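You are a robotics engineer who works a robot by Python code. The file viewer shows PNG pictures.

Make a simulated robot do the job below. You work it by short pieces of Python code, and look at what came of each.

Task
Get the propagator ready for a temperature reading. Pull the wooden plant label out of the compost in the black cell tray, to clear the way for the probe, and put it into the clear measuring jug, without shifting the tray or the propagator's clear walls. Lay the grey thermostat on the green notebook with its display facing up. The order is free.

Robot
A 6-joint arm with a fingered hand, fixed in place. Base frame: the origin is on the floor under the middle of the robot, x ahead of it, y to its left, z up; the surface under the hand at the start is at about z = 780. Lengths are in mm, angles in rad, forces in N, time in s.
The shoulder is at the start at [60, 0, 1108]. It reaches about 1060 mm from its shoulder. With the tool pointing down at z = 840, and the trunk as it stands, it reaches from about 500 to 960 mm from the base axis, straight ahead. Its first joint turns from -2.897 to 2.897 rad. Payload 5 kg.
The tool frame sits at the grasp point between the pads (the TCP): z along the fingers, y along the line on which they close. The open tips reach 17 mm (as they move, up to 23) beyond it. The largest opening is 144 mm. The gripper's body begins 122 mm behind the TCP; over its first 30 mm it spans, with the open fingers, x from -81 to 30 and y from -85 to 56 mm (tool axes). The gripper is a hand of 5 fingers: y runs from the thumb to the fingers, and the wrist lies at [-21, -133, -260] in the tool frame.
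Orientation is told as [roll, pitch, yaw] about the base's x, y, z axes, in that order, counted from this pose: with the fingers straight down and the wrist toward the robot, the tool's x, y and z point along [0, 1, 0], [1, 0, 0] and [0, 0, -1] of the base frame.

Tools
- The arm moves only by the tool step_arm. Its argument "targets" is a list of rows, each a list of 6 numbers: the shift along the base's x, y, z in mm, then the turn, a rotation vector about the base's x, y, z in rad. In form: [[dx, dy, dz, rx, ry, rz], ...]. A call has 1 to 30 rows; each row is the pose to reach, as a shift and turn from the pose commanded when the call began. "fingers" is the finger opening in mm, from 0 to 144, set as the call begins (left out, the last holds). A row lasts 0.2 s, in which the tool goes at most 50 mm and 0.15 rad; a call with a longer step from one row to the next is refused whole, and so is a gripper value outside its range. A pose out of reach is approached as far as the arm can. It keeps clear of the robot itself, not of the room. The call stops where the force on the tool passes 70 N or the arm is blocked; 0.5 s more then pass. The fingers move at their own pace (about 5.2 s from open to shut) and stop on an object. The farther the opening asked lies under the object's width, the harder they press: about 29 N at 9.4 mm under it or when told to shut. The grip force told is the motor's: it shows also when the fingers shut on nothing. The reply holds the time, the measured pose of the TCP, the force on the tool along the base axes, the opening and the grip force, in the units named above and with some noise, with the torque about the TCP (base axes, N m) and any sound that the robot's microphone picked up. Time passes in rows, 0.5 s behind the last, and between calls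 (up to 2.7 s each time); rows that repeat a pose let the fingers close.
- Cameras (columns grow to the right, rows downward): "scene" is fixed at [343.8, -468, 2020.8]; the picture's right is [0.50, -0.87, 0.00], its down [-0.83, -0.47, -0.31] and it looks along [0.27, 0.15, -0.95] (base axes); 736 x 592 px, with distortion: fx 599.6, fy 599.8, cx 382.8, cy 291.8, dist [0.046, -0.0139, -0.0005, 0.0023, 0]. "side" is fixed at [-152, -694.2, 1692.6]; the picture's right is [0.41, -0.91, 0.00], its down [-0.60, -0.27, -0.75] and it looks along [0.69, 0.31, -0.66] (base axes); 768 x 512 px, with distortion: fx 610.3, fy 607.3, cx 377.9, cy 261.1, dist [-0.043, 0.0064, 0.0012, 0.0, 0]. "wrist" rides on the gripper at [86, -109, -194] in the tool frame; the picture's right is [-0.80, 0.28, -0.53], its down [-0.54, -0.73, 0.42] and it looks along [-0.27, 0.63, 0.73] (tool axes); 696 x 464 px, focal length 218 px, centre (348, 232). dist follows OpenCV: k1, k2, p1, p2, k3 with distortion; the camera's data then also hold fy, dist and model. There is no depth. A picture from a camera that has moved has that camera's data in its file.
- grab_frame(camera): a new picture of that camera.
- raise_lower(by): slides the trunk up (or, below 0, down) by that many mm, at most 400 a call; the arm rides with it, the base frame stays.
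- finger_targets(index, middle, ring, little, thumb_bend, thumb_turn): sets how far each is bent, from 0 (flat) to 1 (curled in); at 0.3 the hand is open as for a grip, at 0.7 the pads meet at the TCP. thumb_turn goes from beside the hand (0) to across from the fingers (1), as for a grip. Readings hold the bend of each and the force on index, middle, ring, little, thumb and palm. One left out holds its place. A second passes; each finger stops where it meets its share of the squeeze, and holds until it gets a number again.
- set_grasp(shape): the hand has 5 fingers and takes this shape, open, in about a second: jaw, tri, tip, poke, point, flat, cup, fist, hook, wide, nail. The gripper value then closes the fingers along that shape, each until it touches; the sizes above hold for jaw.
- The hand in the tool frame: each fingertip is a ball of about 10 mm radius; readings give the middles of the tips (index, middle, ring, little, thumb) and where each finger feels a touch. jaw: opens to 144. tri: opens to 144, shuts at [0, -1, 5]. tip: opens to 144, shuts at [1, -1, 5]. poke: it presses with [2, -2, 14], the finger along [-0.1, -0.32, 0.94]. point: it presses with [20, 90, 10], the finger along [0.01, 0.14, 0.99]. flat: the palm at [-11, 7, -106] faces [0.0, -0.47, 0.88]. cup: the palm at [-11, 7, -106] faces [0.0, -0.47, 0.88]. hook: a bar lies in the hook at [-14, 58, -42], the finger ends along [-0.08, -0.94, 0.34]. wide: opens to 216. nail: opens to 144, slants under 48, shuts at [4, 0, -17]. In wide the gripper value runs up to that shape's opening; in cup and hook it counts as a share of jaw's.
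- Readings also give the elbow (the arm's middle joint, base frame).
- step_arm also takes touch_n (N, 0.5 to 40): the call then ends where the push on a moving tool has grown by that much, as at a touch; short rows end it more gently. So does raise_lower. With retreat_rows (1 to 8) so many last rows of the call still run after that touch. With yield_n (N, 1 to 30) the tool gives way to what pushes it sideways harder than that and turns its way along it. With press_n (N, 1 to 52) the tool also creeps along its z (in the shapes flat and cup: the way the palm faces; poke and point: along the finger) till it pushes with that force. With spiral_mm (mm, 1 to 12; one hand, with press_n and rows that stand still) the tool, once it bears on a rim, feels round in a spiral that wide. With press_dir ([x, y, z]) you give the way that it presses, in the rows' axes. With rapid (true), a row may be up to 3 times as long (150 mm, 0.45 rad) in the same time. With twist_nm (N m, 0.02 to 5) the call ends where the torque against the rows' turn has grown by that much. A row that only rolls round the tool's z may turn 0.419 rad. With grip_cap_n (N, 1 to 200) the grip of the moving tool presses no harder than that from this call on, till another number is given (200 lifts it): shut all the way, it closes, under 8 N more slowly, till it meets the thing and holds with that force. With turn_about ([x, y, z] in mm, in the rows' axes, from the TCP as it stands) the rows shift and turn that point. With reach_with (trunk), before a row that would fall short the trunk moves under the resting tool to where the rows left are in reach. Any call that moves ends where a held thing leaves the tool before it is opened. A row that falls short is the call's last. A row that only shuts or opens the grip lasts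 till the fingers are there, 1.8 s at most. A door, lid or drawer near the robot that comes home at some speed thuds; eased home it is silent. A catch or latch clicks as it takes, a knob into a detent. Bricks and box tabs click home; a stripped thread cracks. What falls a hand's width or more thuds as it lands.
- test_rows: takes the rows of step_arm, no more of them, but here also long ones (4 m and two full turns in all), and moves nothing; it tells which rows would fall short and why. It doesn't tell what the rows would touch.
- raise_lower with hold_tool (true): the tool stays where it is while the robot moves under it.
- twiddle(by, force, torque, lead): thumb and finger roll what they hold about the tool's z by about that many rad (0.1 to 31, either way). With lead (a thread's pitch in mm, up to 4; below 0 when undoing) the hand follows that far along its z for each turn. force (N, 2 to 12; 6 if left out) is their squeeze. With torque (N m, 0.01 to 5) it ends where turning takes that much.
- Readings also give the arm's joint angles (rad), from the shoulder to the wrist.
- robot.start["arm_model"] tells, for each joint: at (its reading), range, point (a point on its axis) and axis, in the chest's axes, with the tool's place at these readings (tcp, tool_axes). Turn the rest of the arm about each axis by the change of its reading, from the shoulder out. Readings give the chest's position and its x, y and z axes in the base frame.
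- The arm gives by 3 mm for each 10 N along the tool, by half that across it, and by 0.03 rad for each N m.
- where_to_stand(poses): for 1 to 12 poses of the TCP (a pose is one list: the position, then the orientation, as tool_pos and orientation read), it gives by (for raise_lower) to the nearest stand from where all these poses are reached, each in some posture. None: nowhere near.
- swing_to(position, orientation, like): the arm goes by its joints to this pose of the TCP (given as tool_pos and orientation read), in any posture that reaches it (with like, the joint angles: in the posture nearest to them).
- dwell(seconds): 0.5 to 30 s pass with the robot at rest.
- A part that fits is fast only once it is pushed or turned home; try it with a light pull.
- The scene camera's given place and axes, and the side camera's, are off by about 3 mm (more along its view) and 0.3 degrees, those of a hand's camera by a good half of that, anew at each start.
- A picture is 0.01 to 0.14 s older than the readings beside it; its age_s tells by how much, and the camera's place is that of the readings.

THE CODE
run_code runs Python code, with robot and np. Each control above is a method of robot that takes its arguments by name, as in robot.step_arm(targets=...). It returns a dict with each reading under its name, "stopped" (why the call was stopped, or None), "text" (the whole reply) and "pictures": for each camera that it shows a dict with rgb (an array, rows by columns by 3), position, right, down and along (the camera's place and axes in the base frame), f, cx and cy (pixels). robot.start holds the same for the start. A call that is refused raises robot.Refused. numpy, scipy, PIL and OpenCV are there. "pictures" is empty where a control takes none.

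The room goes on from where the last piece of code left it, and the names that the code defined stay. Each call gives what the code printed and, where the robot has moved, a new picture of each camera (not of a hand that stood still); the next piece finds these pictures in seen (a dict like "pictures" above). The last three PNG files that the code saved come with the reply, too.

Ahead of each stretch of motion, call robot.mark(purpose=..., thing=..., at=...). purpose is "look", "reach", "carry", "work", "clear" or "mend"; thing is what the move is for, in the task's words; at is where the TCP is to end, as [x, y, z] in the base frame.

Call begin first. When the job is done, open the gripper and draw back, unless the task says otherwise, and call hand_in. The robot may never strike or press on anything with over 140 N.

Request:
begin()

```text
The code runs in /workdir/runs/start0.
time_s: 0.0
tool_pos: [449.6, -2.9, 1151.5]
orientation: [0.001, 0.0, -0.001]
wrist_force: [-0.2, -0.1, -0.1]
wrist_torque: [-0.02, -0.01, 0.04]
width: 143.7
gripper_force: 0.0
shape: jaw
bend: [0.3, 0.3, 0.3, 0.3, 0.3, 0.97]
finger forces: [0.1, 0.0, 0.0, 0.0, 0.0, 0.1]
fingertips: [[9.1, 80.1, 5.8], [-16.0, 82.0, 5.6], [-38.7, 83.0, 0.0], [-60.6, 80.6, -26.0], [-0.1, -83.0, 2.8]]
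joint angles: [0.093, -0.559, 0.0, 2.265, -0.166, 0.925, -0.374]
elbow: [-92.7, 15.2, 1430.4]
trunk travel left (down, up): [-517.0, 73.0]
chest position: [-0.2, 0.6, 1107.5]
chest axes: [[1.0, -0.0002, 0.0], [0.0002, 1.0, -0.0004], [0.0, 0.0004, 1.0]]
at 0 s; pictures: scene, wrist, side
```

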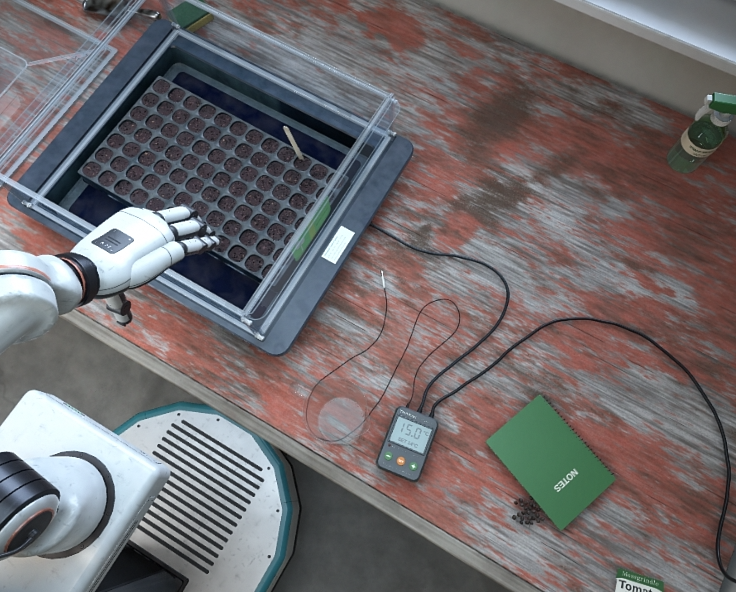

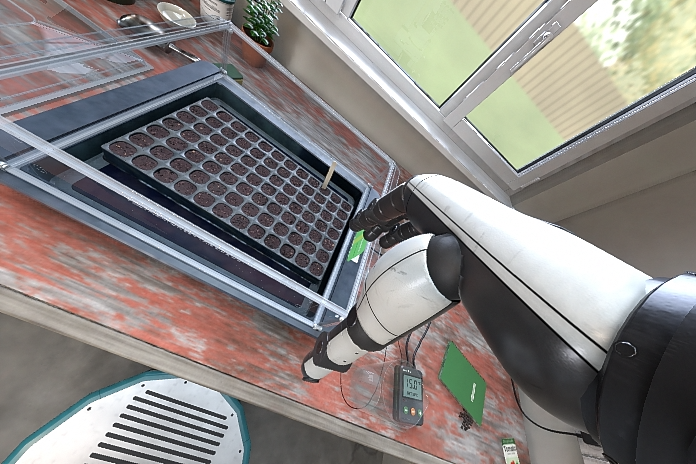

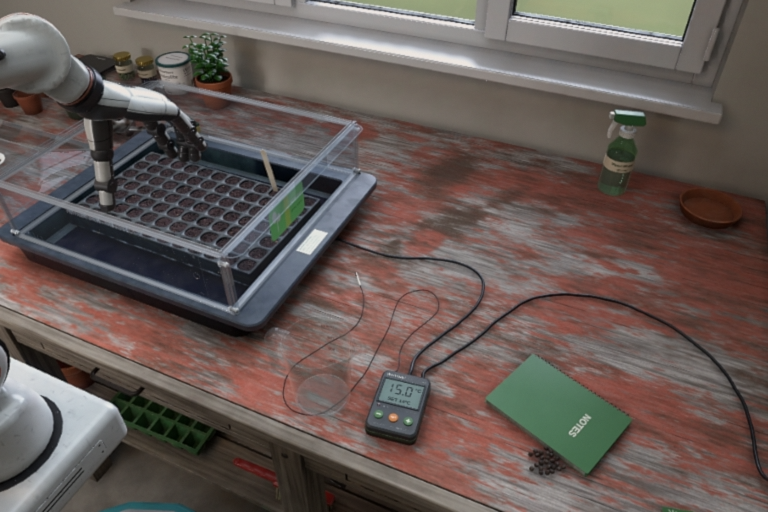

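```python
import numpy as np, cv2
from PIL import Image
S=robot.start
print(S.keys())
for k,p in S['pictures'].items():
    print(k,{a:(b if a!='rgb' else b.shape) for a,b in p.items()})
print(S['arm_model'])
def crop(p,box,s,name):
    im=Image.fromarray(p['rgb']).crop(box)
    im=im.resize((im.width*s,im.height*s),Image.BICUBIC); im.save(name)
P=S['pictures']
crop(P['scene'],(240,80,420,280),5,'a.png')
crop(P['side'],(200,100,400,300),5,'b.png')
crop(P['side'],(240,260,480,460),5,'c.png')
```

```text
dict_keys(['stopped', 'text', 'time_s', 'tool_pos', 'orientation', 'wrist_force', 'wrist_torque', 'width', 'gripper_force', 'shape', 'bend', 'finger forces', 'fingertips', 'joint angles', 'elbow', 'trunk travel left (down, up)', 'chest position', 'chest axes', 'pictures', 'arm_model'])
scene {'position': array([ 343.8, -468. , 2020.8]), 'right': array([ 0.4956, -0.8686,  0.    ]), 'down': array([-0.8253, -0.4709, -0.3119]), 'along': array([ 0.2709,  0.1545, -0.9501]), 'f': 599.6, 'cx': 382.8, 'cy': 291.8, 'fy': 599.8, 'dist': array([ 0.046 , -0.0139, -0.0005,  0.0023,  0.    ]), 'model': 'radial', 'age_s': 0.06, 'rgb': (592, 736, 3)}
wrist {'position': array([ 341.6,   83. , 1347.1]), 'right': array([ 0.2835, -0.7967,  0.5337]), 'down': array([-0.7255, -0.5421, -0.4238]), 'along': array([ 0.6271, -0.2671, -0.7318]), 'f': 218.4, 'cx': 348.0, 'cy': 232.0, 'age_s': 0.026, 'rgb': (464, 696, 3)}
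side {'position': array([-152. , -694.2, 1692.6]), 'right': array([ 0.4145, -0.9101,  0.    ]), 'down': array([-0.5978, -0.2723, -0.754 ]), 'along': array([ 0.6862,  0.3125, -0.6568]), 'f': 610.3, 'cx': 377.9, 'cy': 261.1, 'fy': 607.3, 'dist': array([-0.043 ,  0.0064,  0.0012,  0.    ,  0.    ]), 'model': 'radial', 'age_s': 0.103, 'rgb': (512, 768, 3)}
{'at': [0.09268, -0.5592, 0.0, 2.26474, -0.1665, 0.92537, -0.37315], 'range': [[-2.86234, 2.86234], [-1.46608, 2.05949], [0.0, 0.0], [0.03491, 2.56563], [-2.86234, 2.86234], [-2.86234, 2.86234], [-3.00197, 3.00197]], 'point': [[60.0, -0.4, -171.4], [60.0, -0.4, 0.2], [3.9, 4.7, 90.2], [-93.8, 13.7, 320.9], [41.0, 1.2, 342.0], [316.2, -24.4, 304.5], [358.3, -24.4, 248.6]], 'axis': [[0.0, 0.0004, -1.0], [0.0926, 0.9957, 0.0004], [0.0, 0.0, 0.0], [0.0926, 0.9957, 0.0004], [0.9867, -0.0917, -0.1344], [0.5534, 0.8063, -0.2091], [0.6018, 0.0002, -0.7986]], 'slides': [False, False, False, False, False, False, False], 'tcp': [449.6, -3.0, 44.3], 'tool_axes': [[0.0003, 1.0, 0.0005], [1.0, -0.0003, 0.0], [0.0, 0.0005, -1.0]]}
at 0 s; pictures: a.png, b.png, c.png
```

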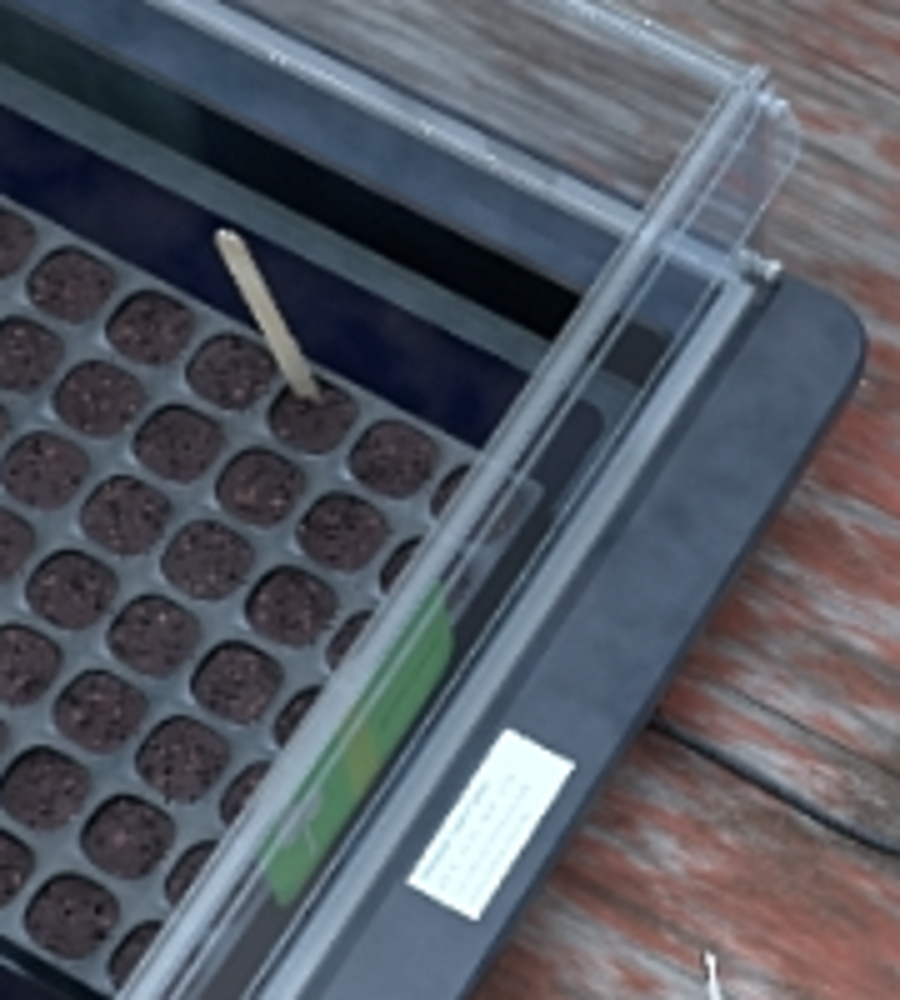

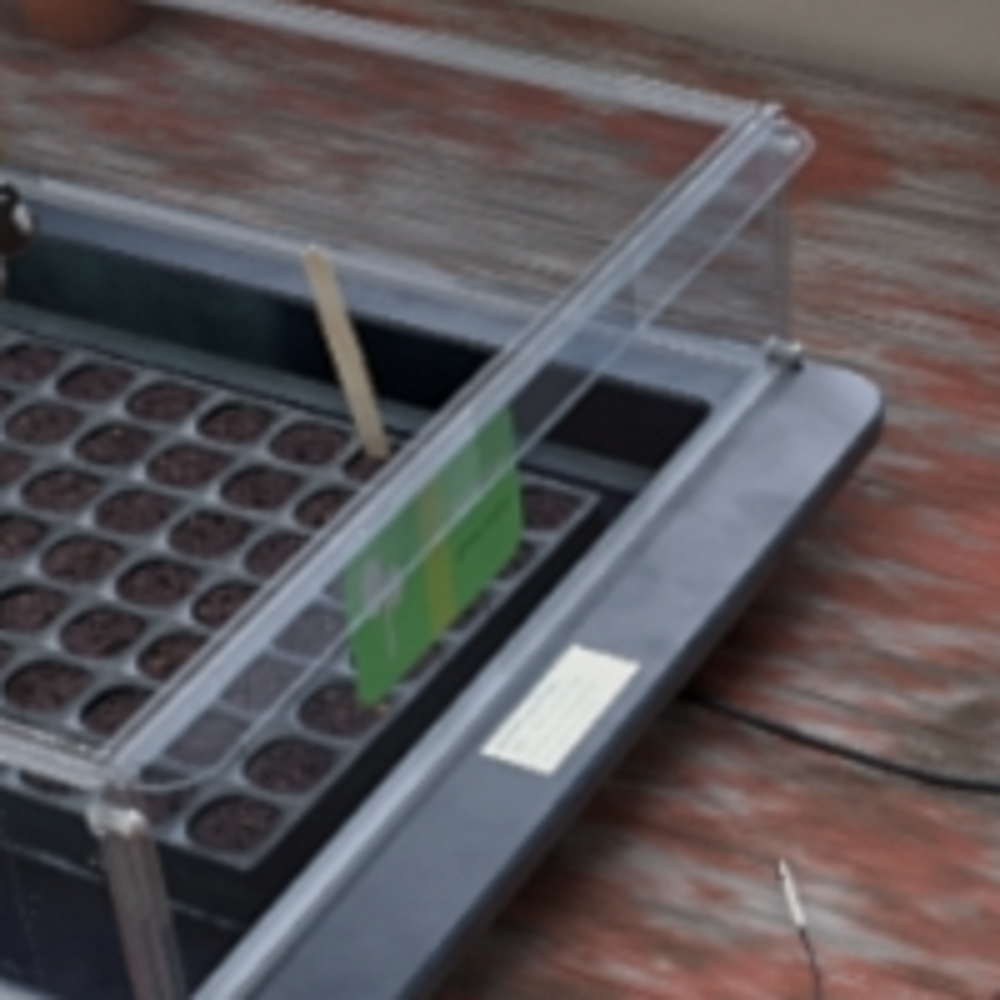

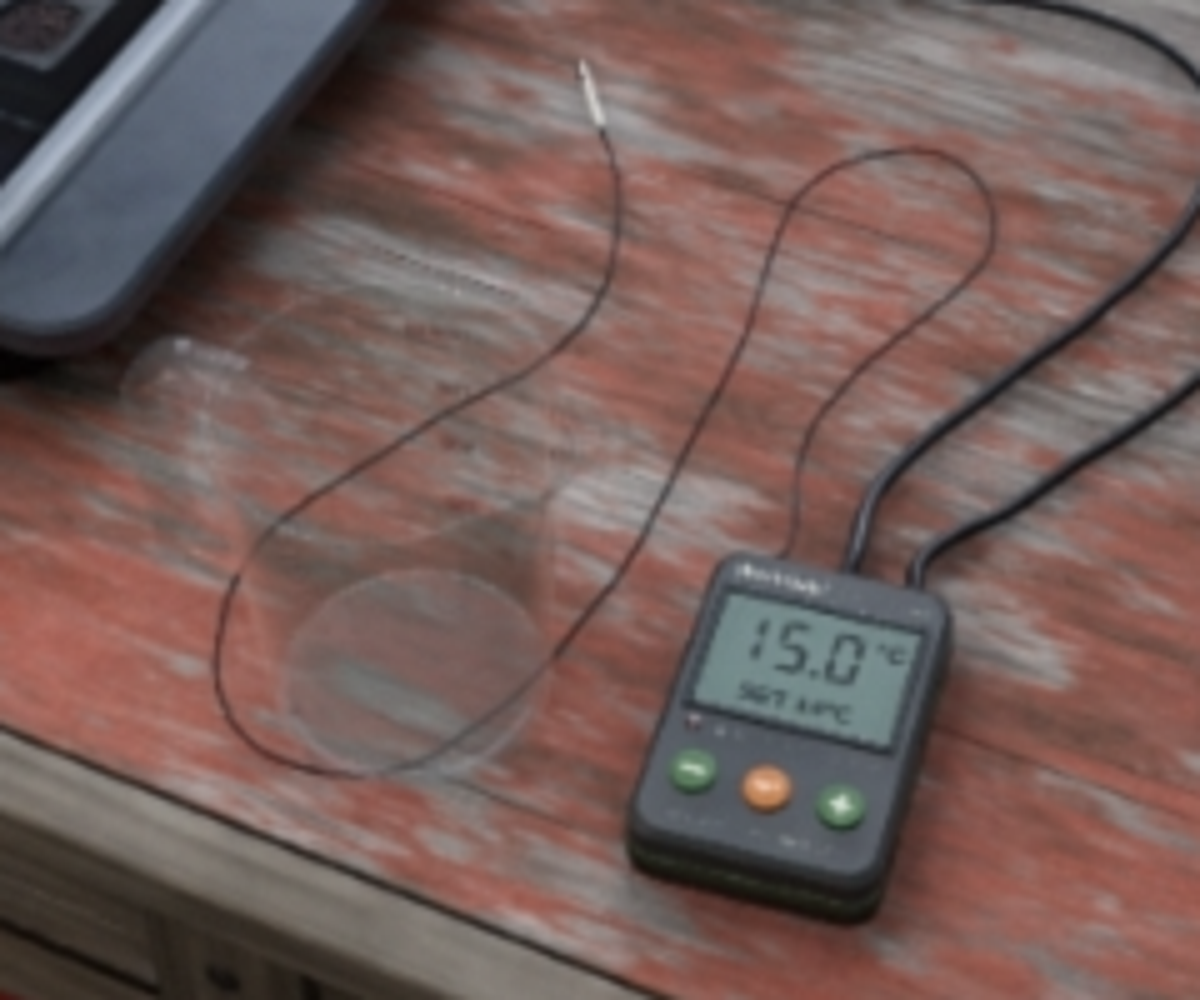

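```python
r=robot.grab_frame(camera='scene'); print(r.keys(), r['text'])
def avg(cam,n=8):
    ims=[]
    for i in range(n):
        p=robot.grab_frame(camera=cam)['pictures'][cam]; ims.append(p['rgb'].astype(float))
    p=dict(p); p['rgb']=np.mean(ims,0).round().astype(np.uint8); p['f32']=np.mean(ims,0); return p
A={c:avg(c) for c in ['scene','side','wrist']}
crop(A['scene'],(270,340,450,500),6,'a.png')
crop(A['wrist'],(310,320,450,440),8,'b.png')
crop(A['side'],(250,290,400,440),7,'c.png')
print(robot.grab_frame(camera='scene')['text'])
```

```text
dict_keys(['stopped', 'text', 'taken', 'pictures']) taken
taken
at 0 s; pictures: a.png, b.png, c.png
```

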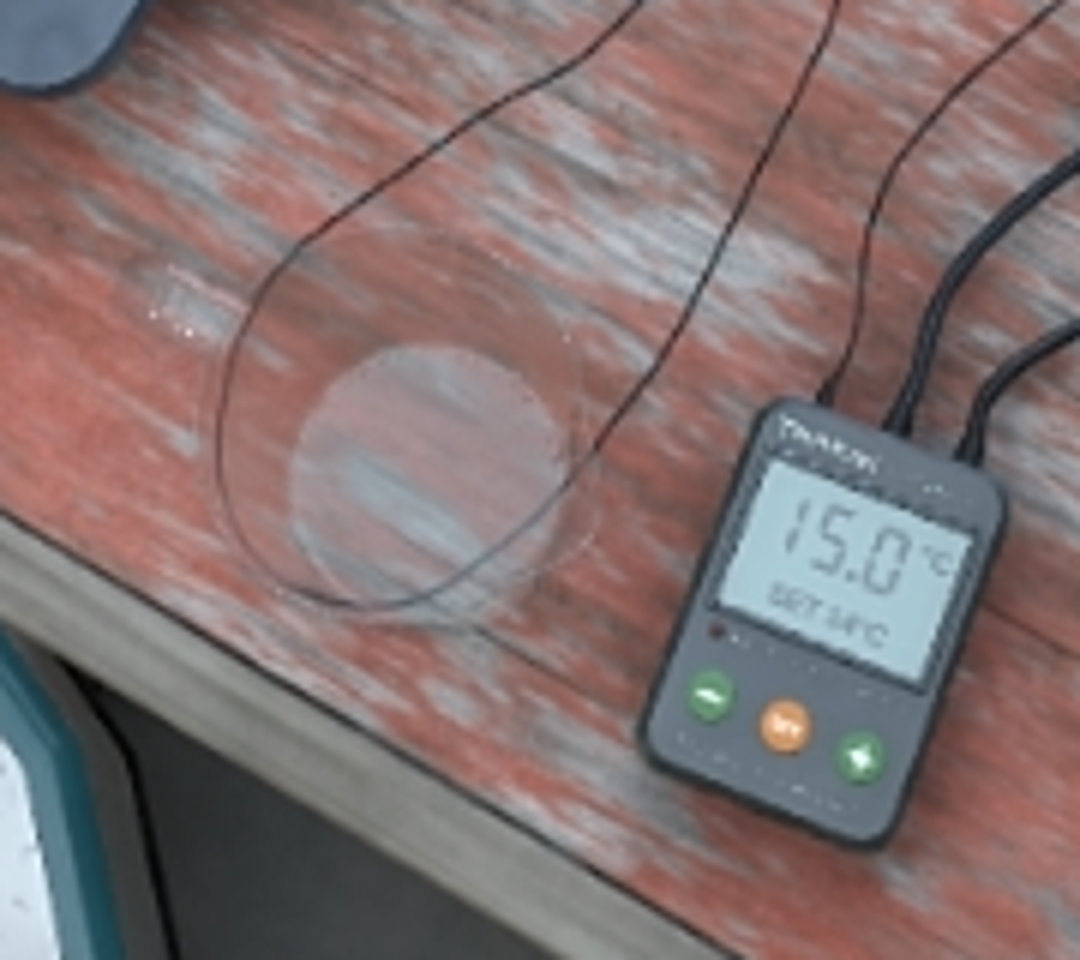

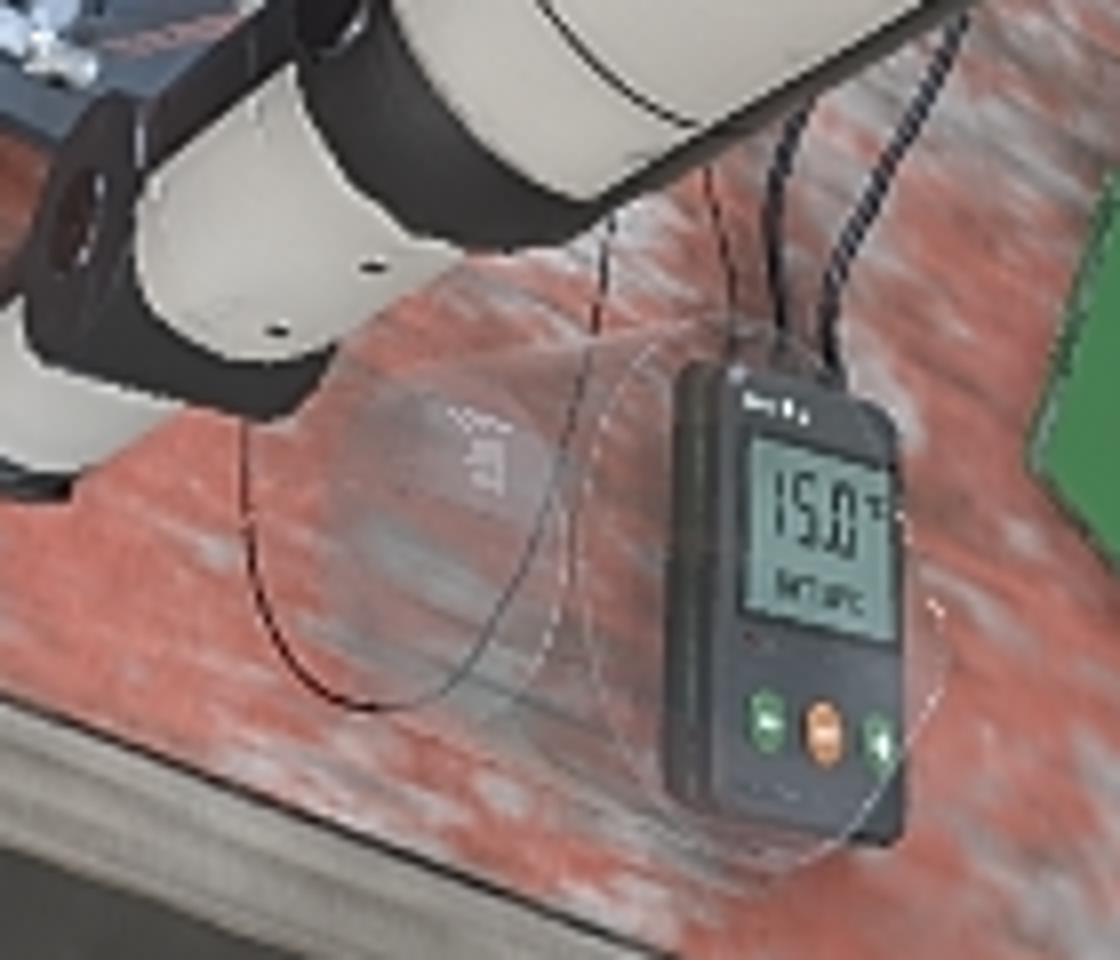

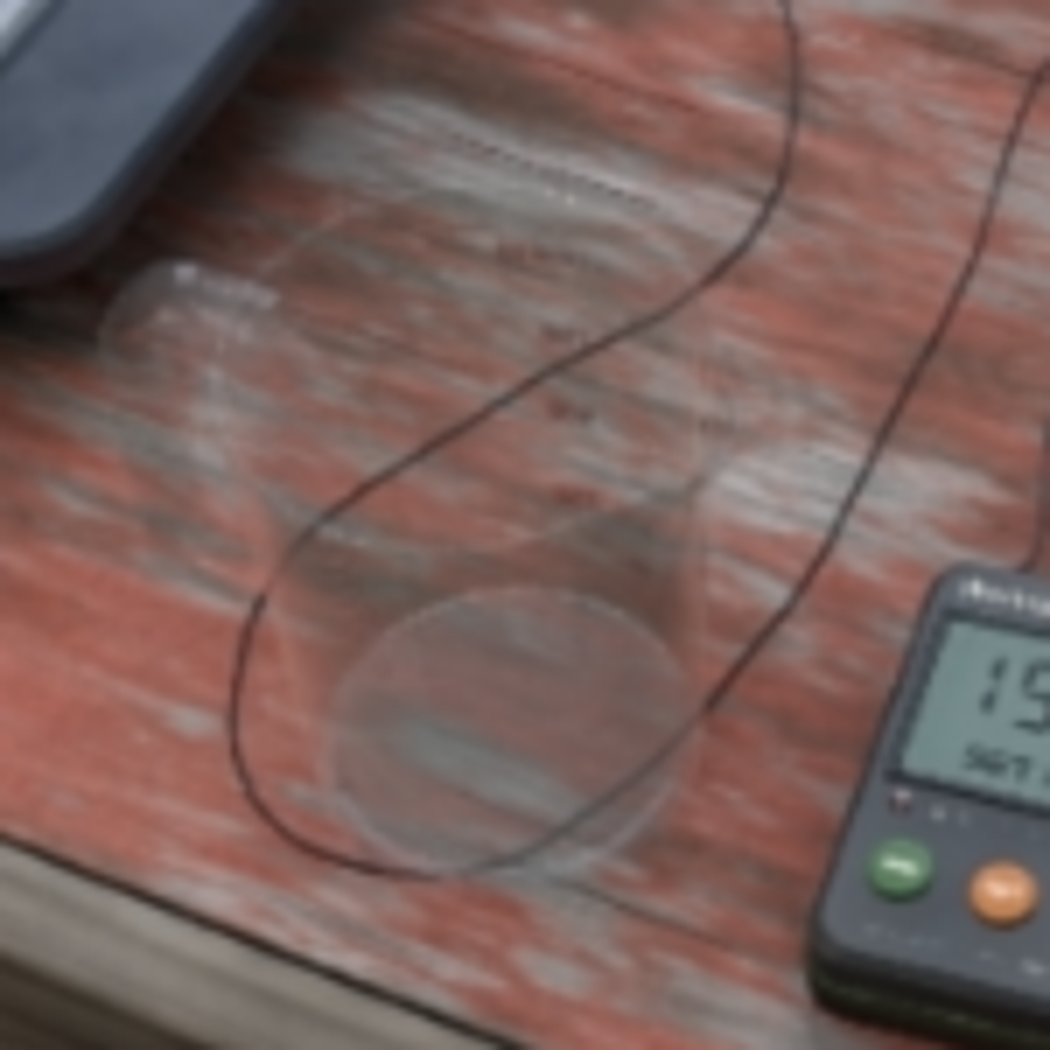

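```python
def K(p): return np.array([[p['f'],0,p['cx']],[0,p.get('fy',p['f']),p['cy']],[0,0,1.]])
def Rm(p): return np.array([p['right'],p['down'],p['along']])
def ray(p,u,v):
    d=np.array(p.get('dist',np.zeros(5)),float)
    xy=cv2.undistortPoints(np.array([[[u,v]]],float),K(p),d)[0,0]
    r=Rm(p).T@np.array([xy[0],xy[1],1]); return np.array(p['position'],float),r/np.linalg.norm(r)
def onz(p,u,v,z):
    o,r=ray(p,u,v); return o+r*(z-o[2])/r[2]
def proj(p,X):
    X=np.atleast_2d(np.array(X,float)); c=(X-p['position'])@Rm(p).T
    d=np.array(p.get('dist',np.zeros(5)),float)
    return cv2.projectPoints(c,np.zeros(3),np.zeros(3),K(p),d)[0][:,0]
def tri(obs):
    M=np.zeros((3,3));b=np.zeros(3)
    for p,u,v in obs:
        o,r=ray(p,u,v);Q=np.eye(3)-np.outer(r,r);M+=Q;b+=Q@o
    X=np.linalg.solve(M,b)
    return X.round(1),[ (proj(p,X)[0]-[u,v]).round(1).tolist() for p,u,v in obs]
def uc(x,y,box,s): return (box[0]+(x+.5)/s-.5, box[1]+(y+.5)/s-.5)
sc,sd,wr=A['scene'],A['side'],A['wrist']
crop(sc,(270,110,320,170),16,'a.png')
crop(sd,(245,140,295,200),16,'b.png')
crop(wr,(305,150,355,200),18,'c.png')
# buttons
for a,b,c in [((709,696),(692,770),(766,720)),((785,726),(766,787),(824,733)),((861,757),(841,806),(882,745))]:
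    o=[(sc,*uc(*a,(270,340),6)),(sd,*uc(*b,(240,260),5)),(wr,*uc(*c,(310,320),8))]
    print(tri(o),tri(o[:2]))
```

```text
(array([ 404.3, -442.7,  812.1]), [[-0.8, -1.6], [0.9, 0.9], [0.4, 0.7]]) (array([ 401.4, -444.1,  819.5]), [[-0.8, -0.0], [1.0, -0.0]])
(array([ 408. , -468.5,  812.4]), [[-0.9, -1.4], [0.8, 1.0], [0.5, 0.5]]) (array([ 405.4, -469.8,  819.7]), [[-0.8, -0.1], [1.0, -0.0]])
(array([ 411.6, -494.6,  812.7]), [[-0.8, -1.3], [0.9, 0.9], [0.4, 0.5]]) (array([ 409.3, -495.5,  819.1]), [[-0.8, -0.1], [1.0, -0.0]])
at 0 s; pictures: a.png, b.png, c.png
```

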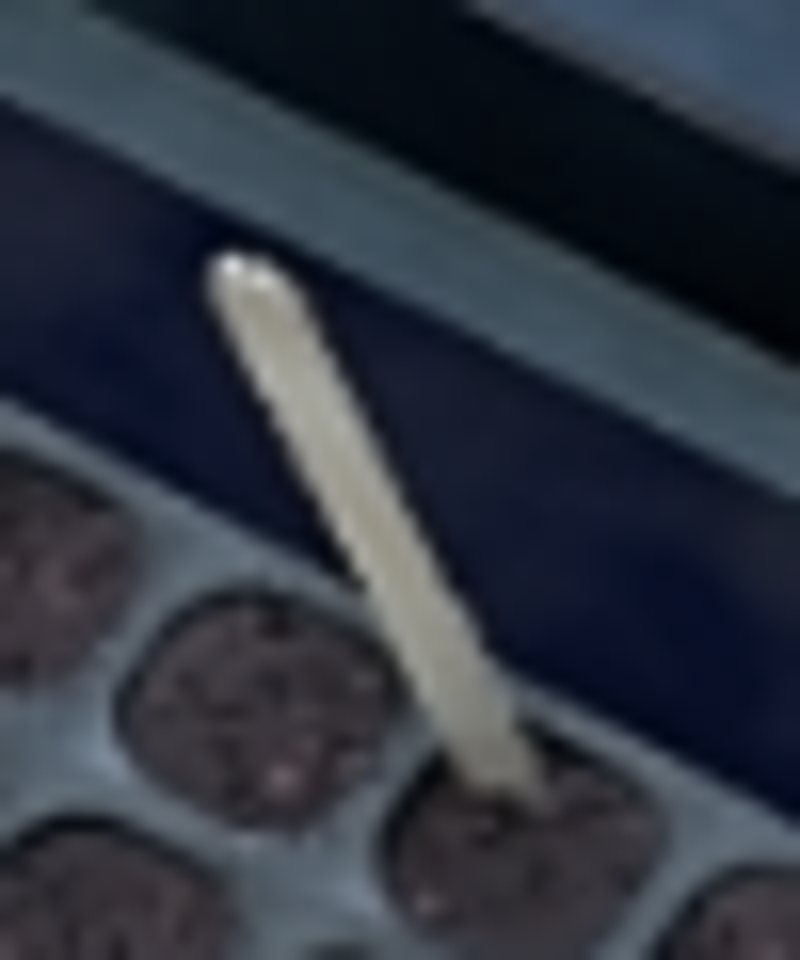

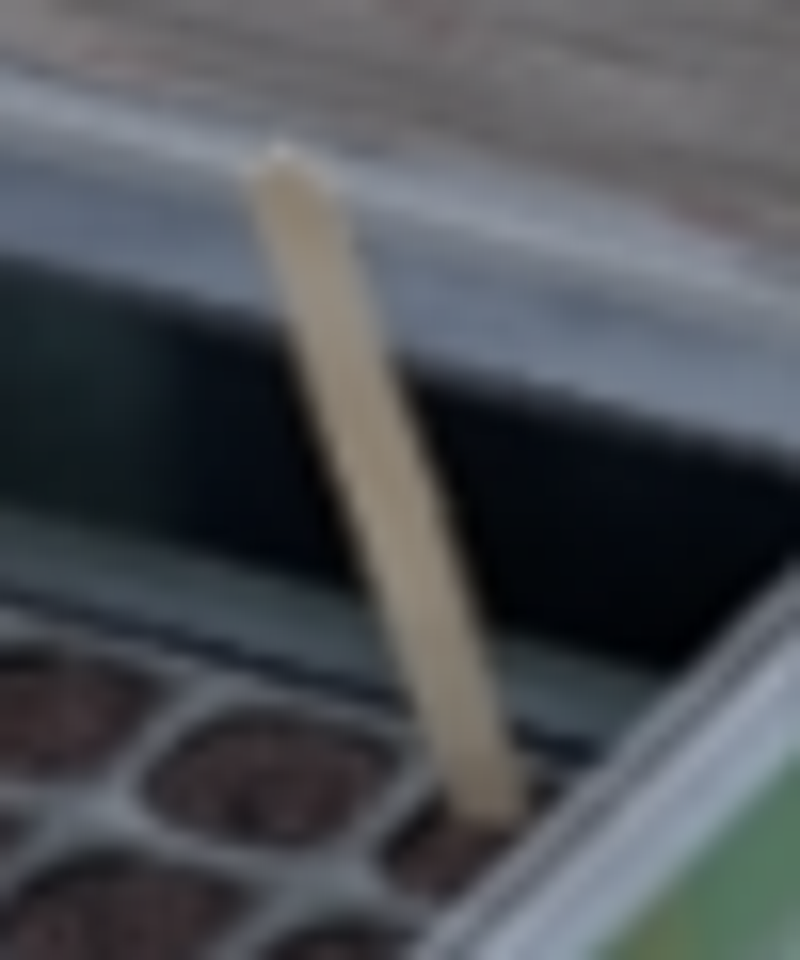

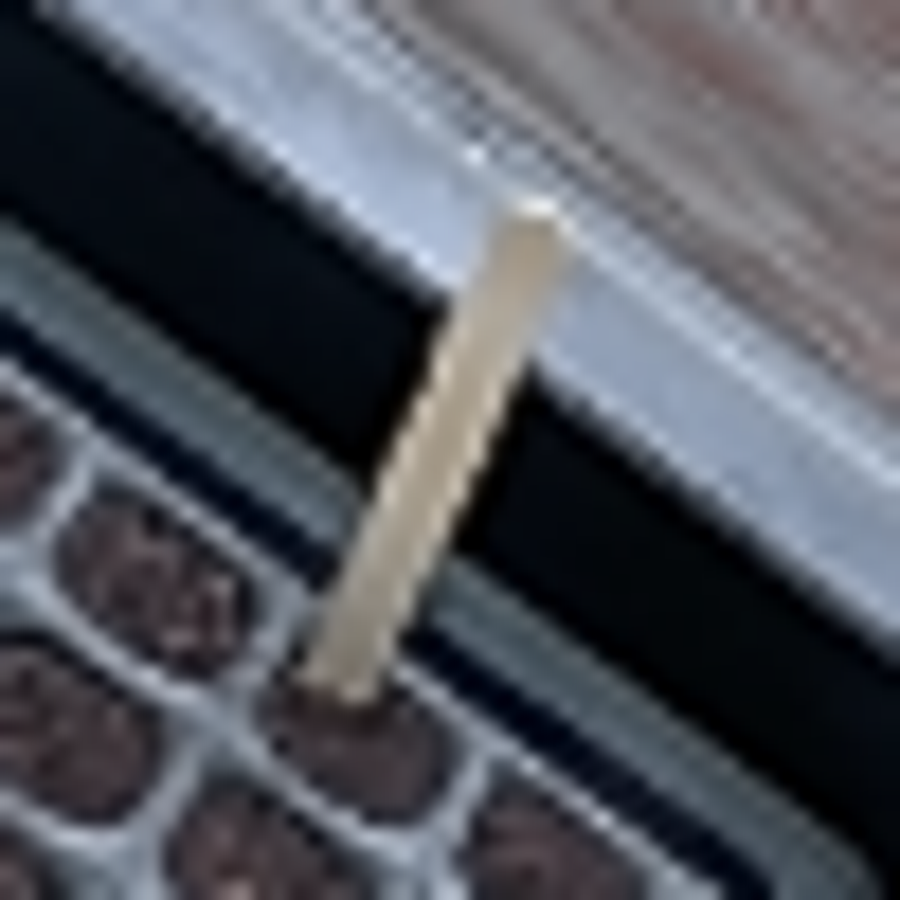

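```python
for a,b,c in [((240,260),(283,150),(535,208)),((503,793),(490,822),(338,695))]:
    o=[(sc,*uc(*a,(270,110),16)),(sd,*uc(*b,(245,140),16)),(wr,*uc(*c,(305,150),18))]
    print(tri(o),tri(o[:2]))
crop(sc,(0,0,420,370),3,'a.png')
crop(sd,(0,60,400,350),3,'b.png')
crop(wr,(0,0,420,350),3,'c.png')
```

```text
(array([854.5,  56.3, 966. ]), [[-1.3, -1.4], [0.4, 0.8], [0.6, 0.4]]) (array([849.5,  51. , 972.1]), [[-0.9, -0.1], [0.8, 0.0]])
(array([854.2,  34. , 856.3]), [[-1.3, -1.2], [0.8, 0.3], [0.3, 0.6]]) (array([850. ,  30.1, 860.9]), [[-1.1, -0.1], [1.0, 0.0]])
at 0 s; pictures: a.png, b.png, c.png
```

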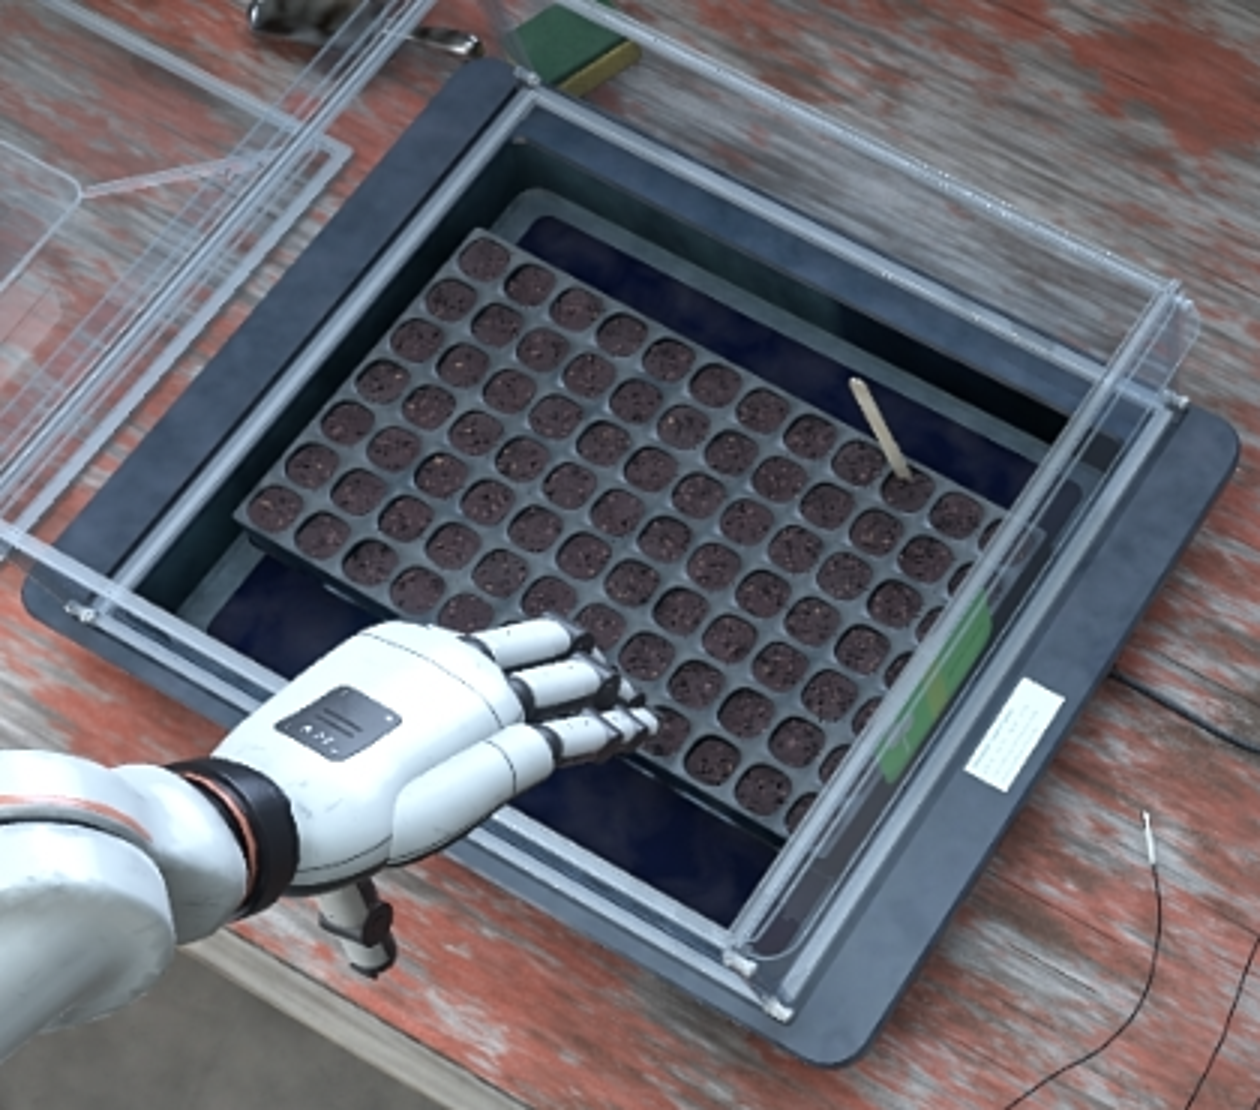

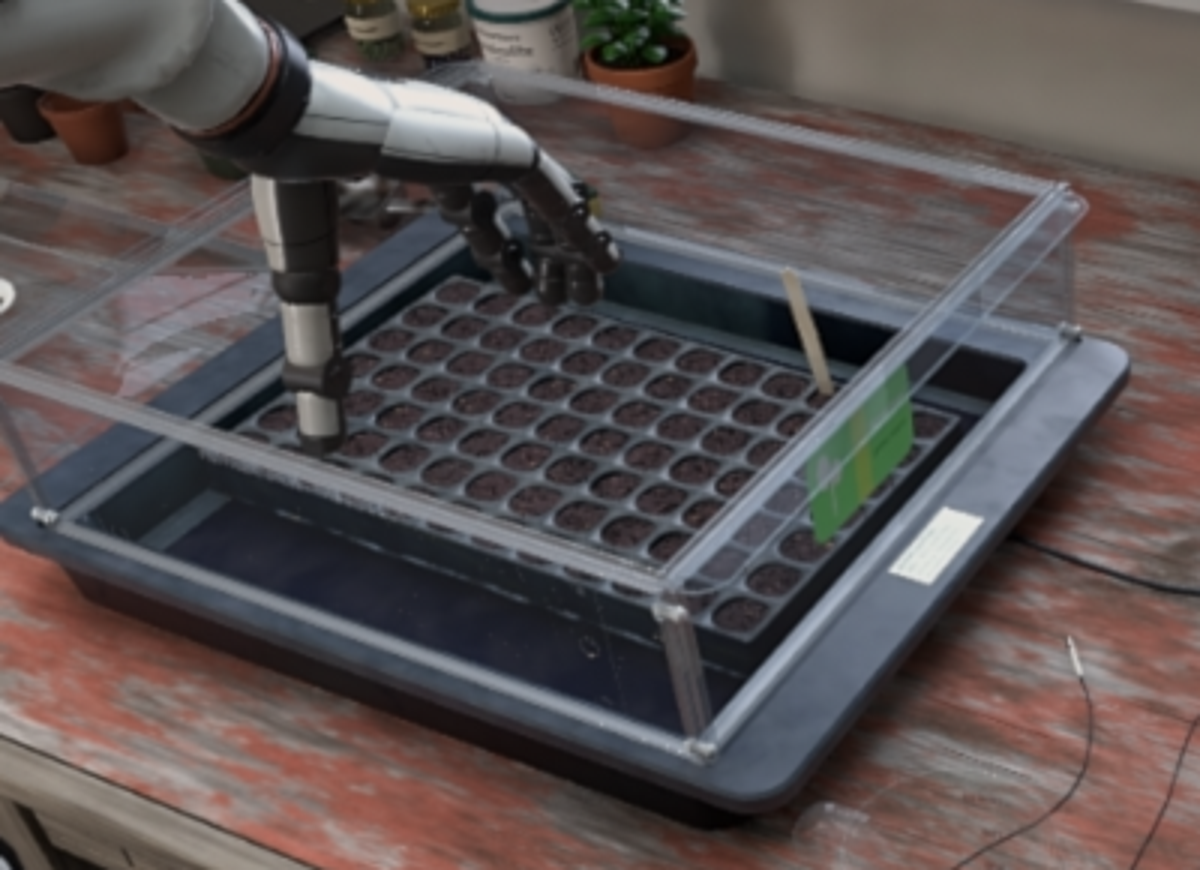

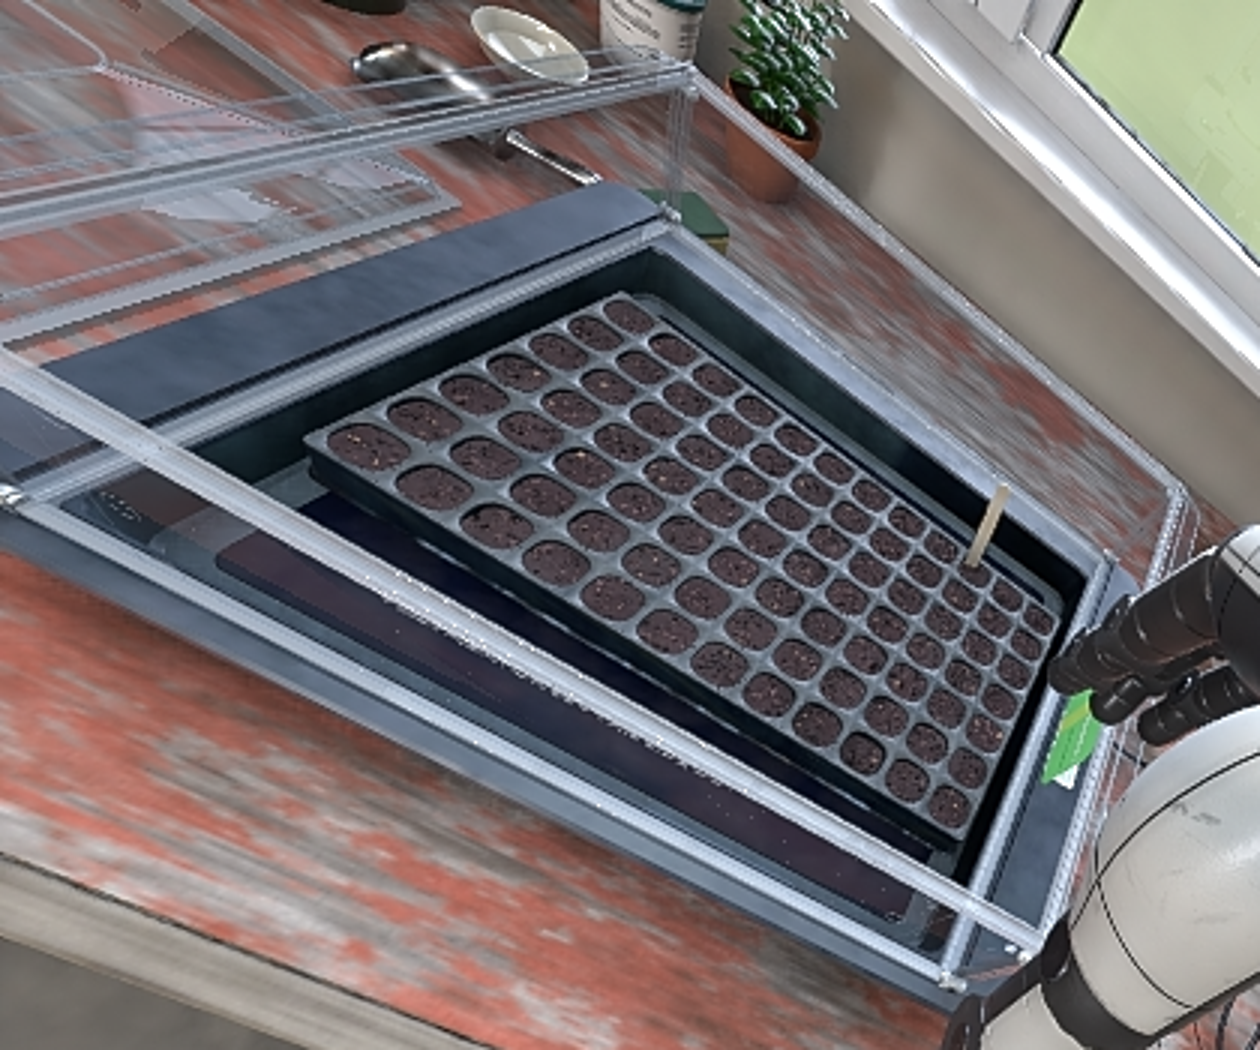

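```python
pts={'wall far right top':((1175,285),(1063,187),(1180,487)),
'wall near right top':((735,940),(665,582),(1037,945)),
'near right lower screw':((778,1010),(700,750),(953,983)),
'far right lower screw':((1176,402),(1071,333),(1110,560)),
'near left lower screw':((80,610),(44,516),(8,495)),
'tray far left':((479,228),(455,275),(620,293)),
'tray near left':((234,515),None,(305,438)),
'tray near right':(None,(750,640),(962,840)),
}
for k,(a,b,c) in pts.items():
    o=[]
    if a:o.append((sc,*uc(*a,(0,0),3)))
    if b:o.append((sd,*uc(*b,(0,60),3)))
    if c:o.append((wr,*uc(*c,(0,0),3)))
    print(k,tri(o))
crop(sc,(360,380,630,550),5,'a.png')
crop(sd,(350,340,650,490),4,'b.png')
crop(wr,(380,330,510,440),8,'c.png')
print('jug base',tri([(sc,*uc(428,484,(270,340),6)),(sd,*uc(515,737,(250,290),7)),(wr,*uc(447,545,(310,320),8))]))
print([onz(sc,*uc(x,y,(270,340),6),783).round(1) for x,y in [(288,484),(568,484),(428,343),(428,625)]])
```

```text
wall far right top (array([1007.6, -105.6,  995.3]), [[-1.3, -1.5], [0.6, 1.1], [0.5, 0.2]])
wall near right top (array([ 480.9, -102.3,  991.3]), [[-1.7, -1.2], [0.8, 1.5], [1.1, -0.1]])
near right lower screw (array([ 472.5, -109.4,  862.4]), [[-1.0, -1.1], [1.0, 0.4], [0.1, 0.7]])
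far right lower screw (array([1005.6, -110.1,  862.1]), [[-1.1, -1.1], [0.5, 0.9], [0.4, 0.1]])
near left lower screw (array([471.7, 471.3, 865.8]), [[-0.7, -0.5], [2.4, -0.2], [-4.5, 0.6]])
tray far left (array([872.4, 428.2, 860.3]), [[-2.1, -1.1], [0.7, 0.5], [1.0, 0.8]])
tray near left (array([585. , 428.3, 865.9]), [[-1.3, -1.1], [1.6, 1.7]])
tray near right (array([579.3, -73.3, 856.6]), [[0.1, -0.2], [-0.1, 0.1]])
jug base (array([ 417.4, -326.5,  783.4]), [[-0.7, -0.9], [0.3, 1.0], [0.5, -0.0]])
[array([ 393.2, -287.5,  783. ]), array([ 440.1, -369.7,  783. ]), array([ 457.2, -304.3,  783. ]), array([ 377.1, -352.3,  783. ])]
at 0 s; pictures: a.png, b.png, c.png
```

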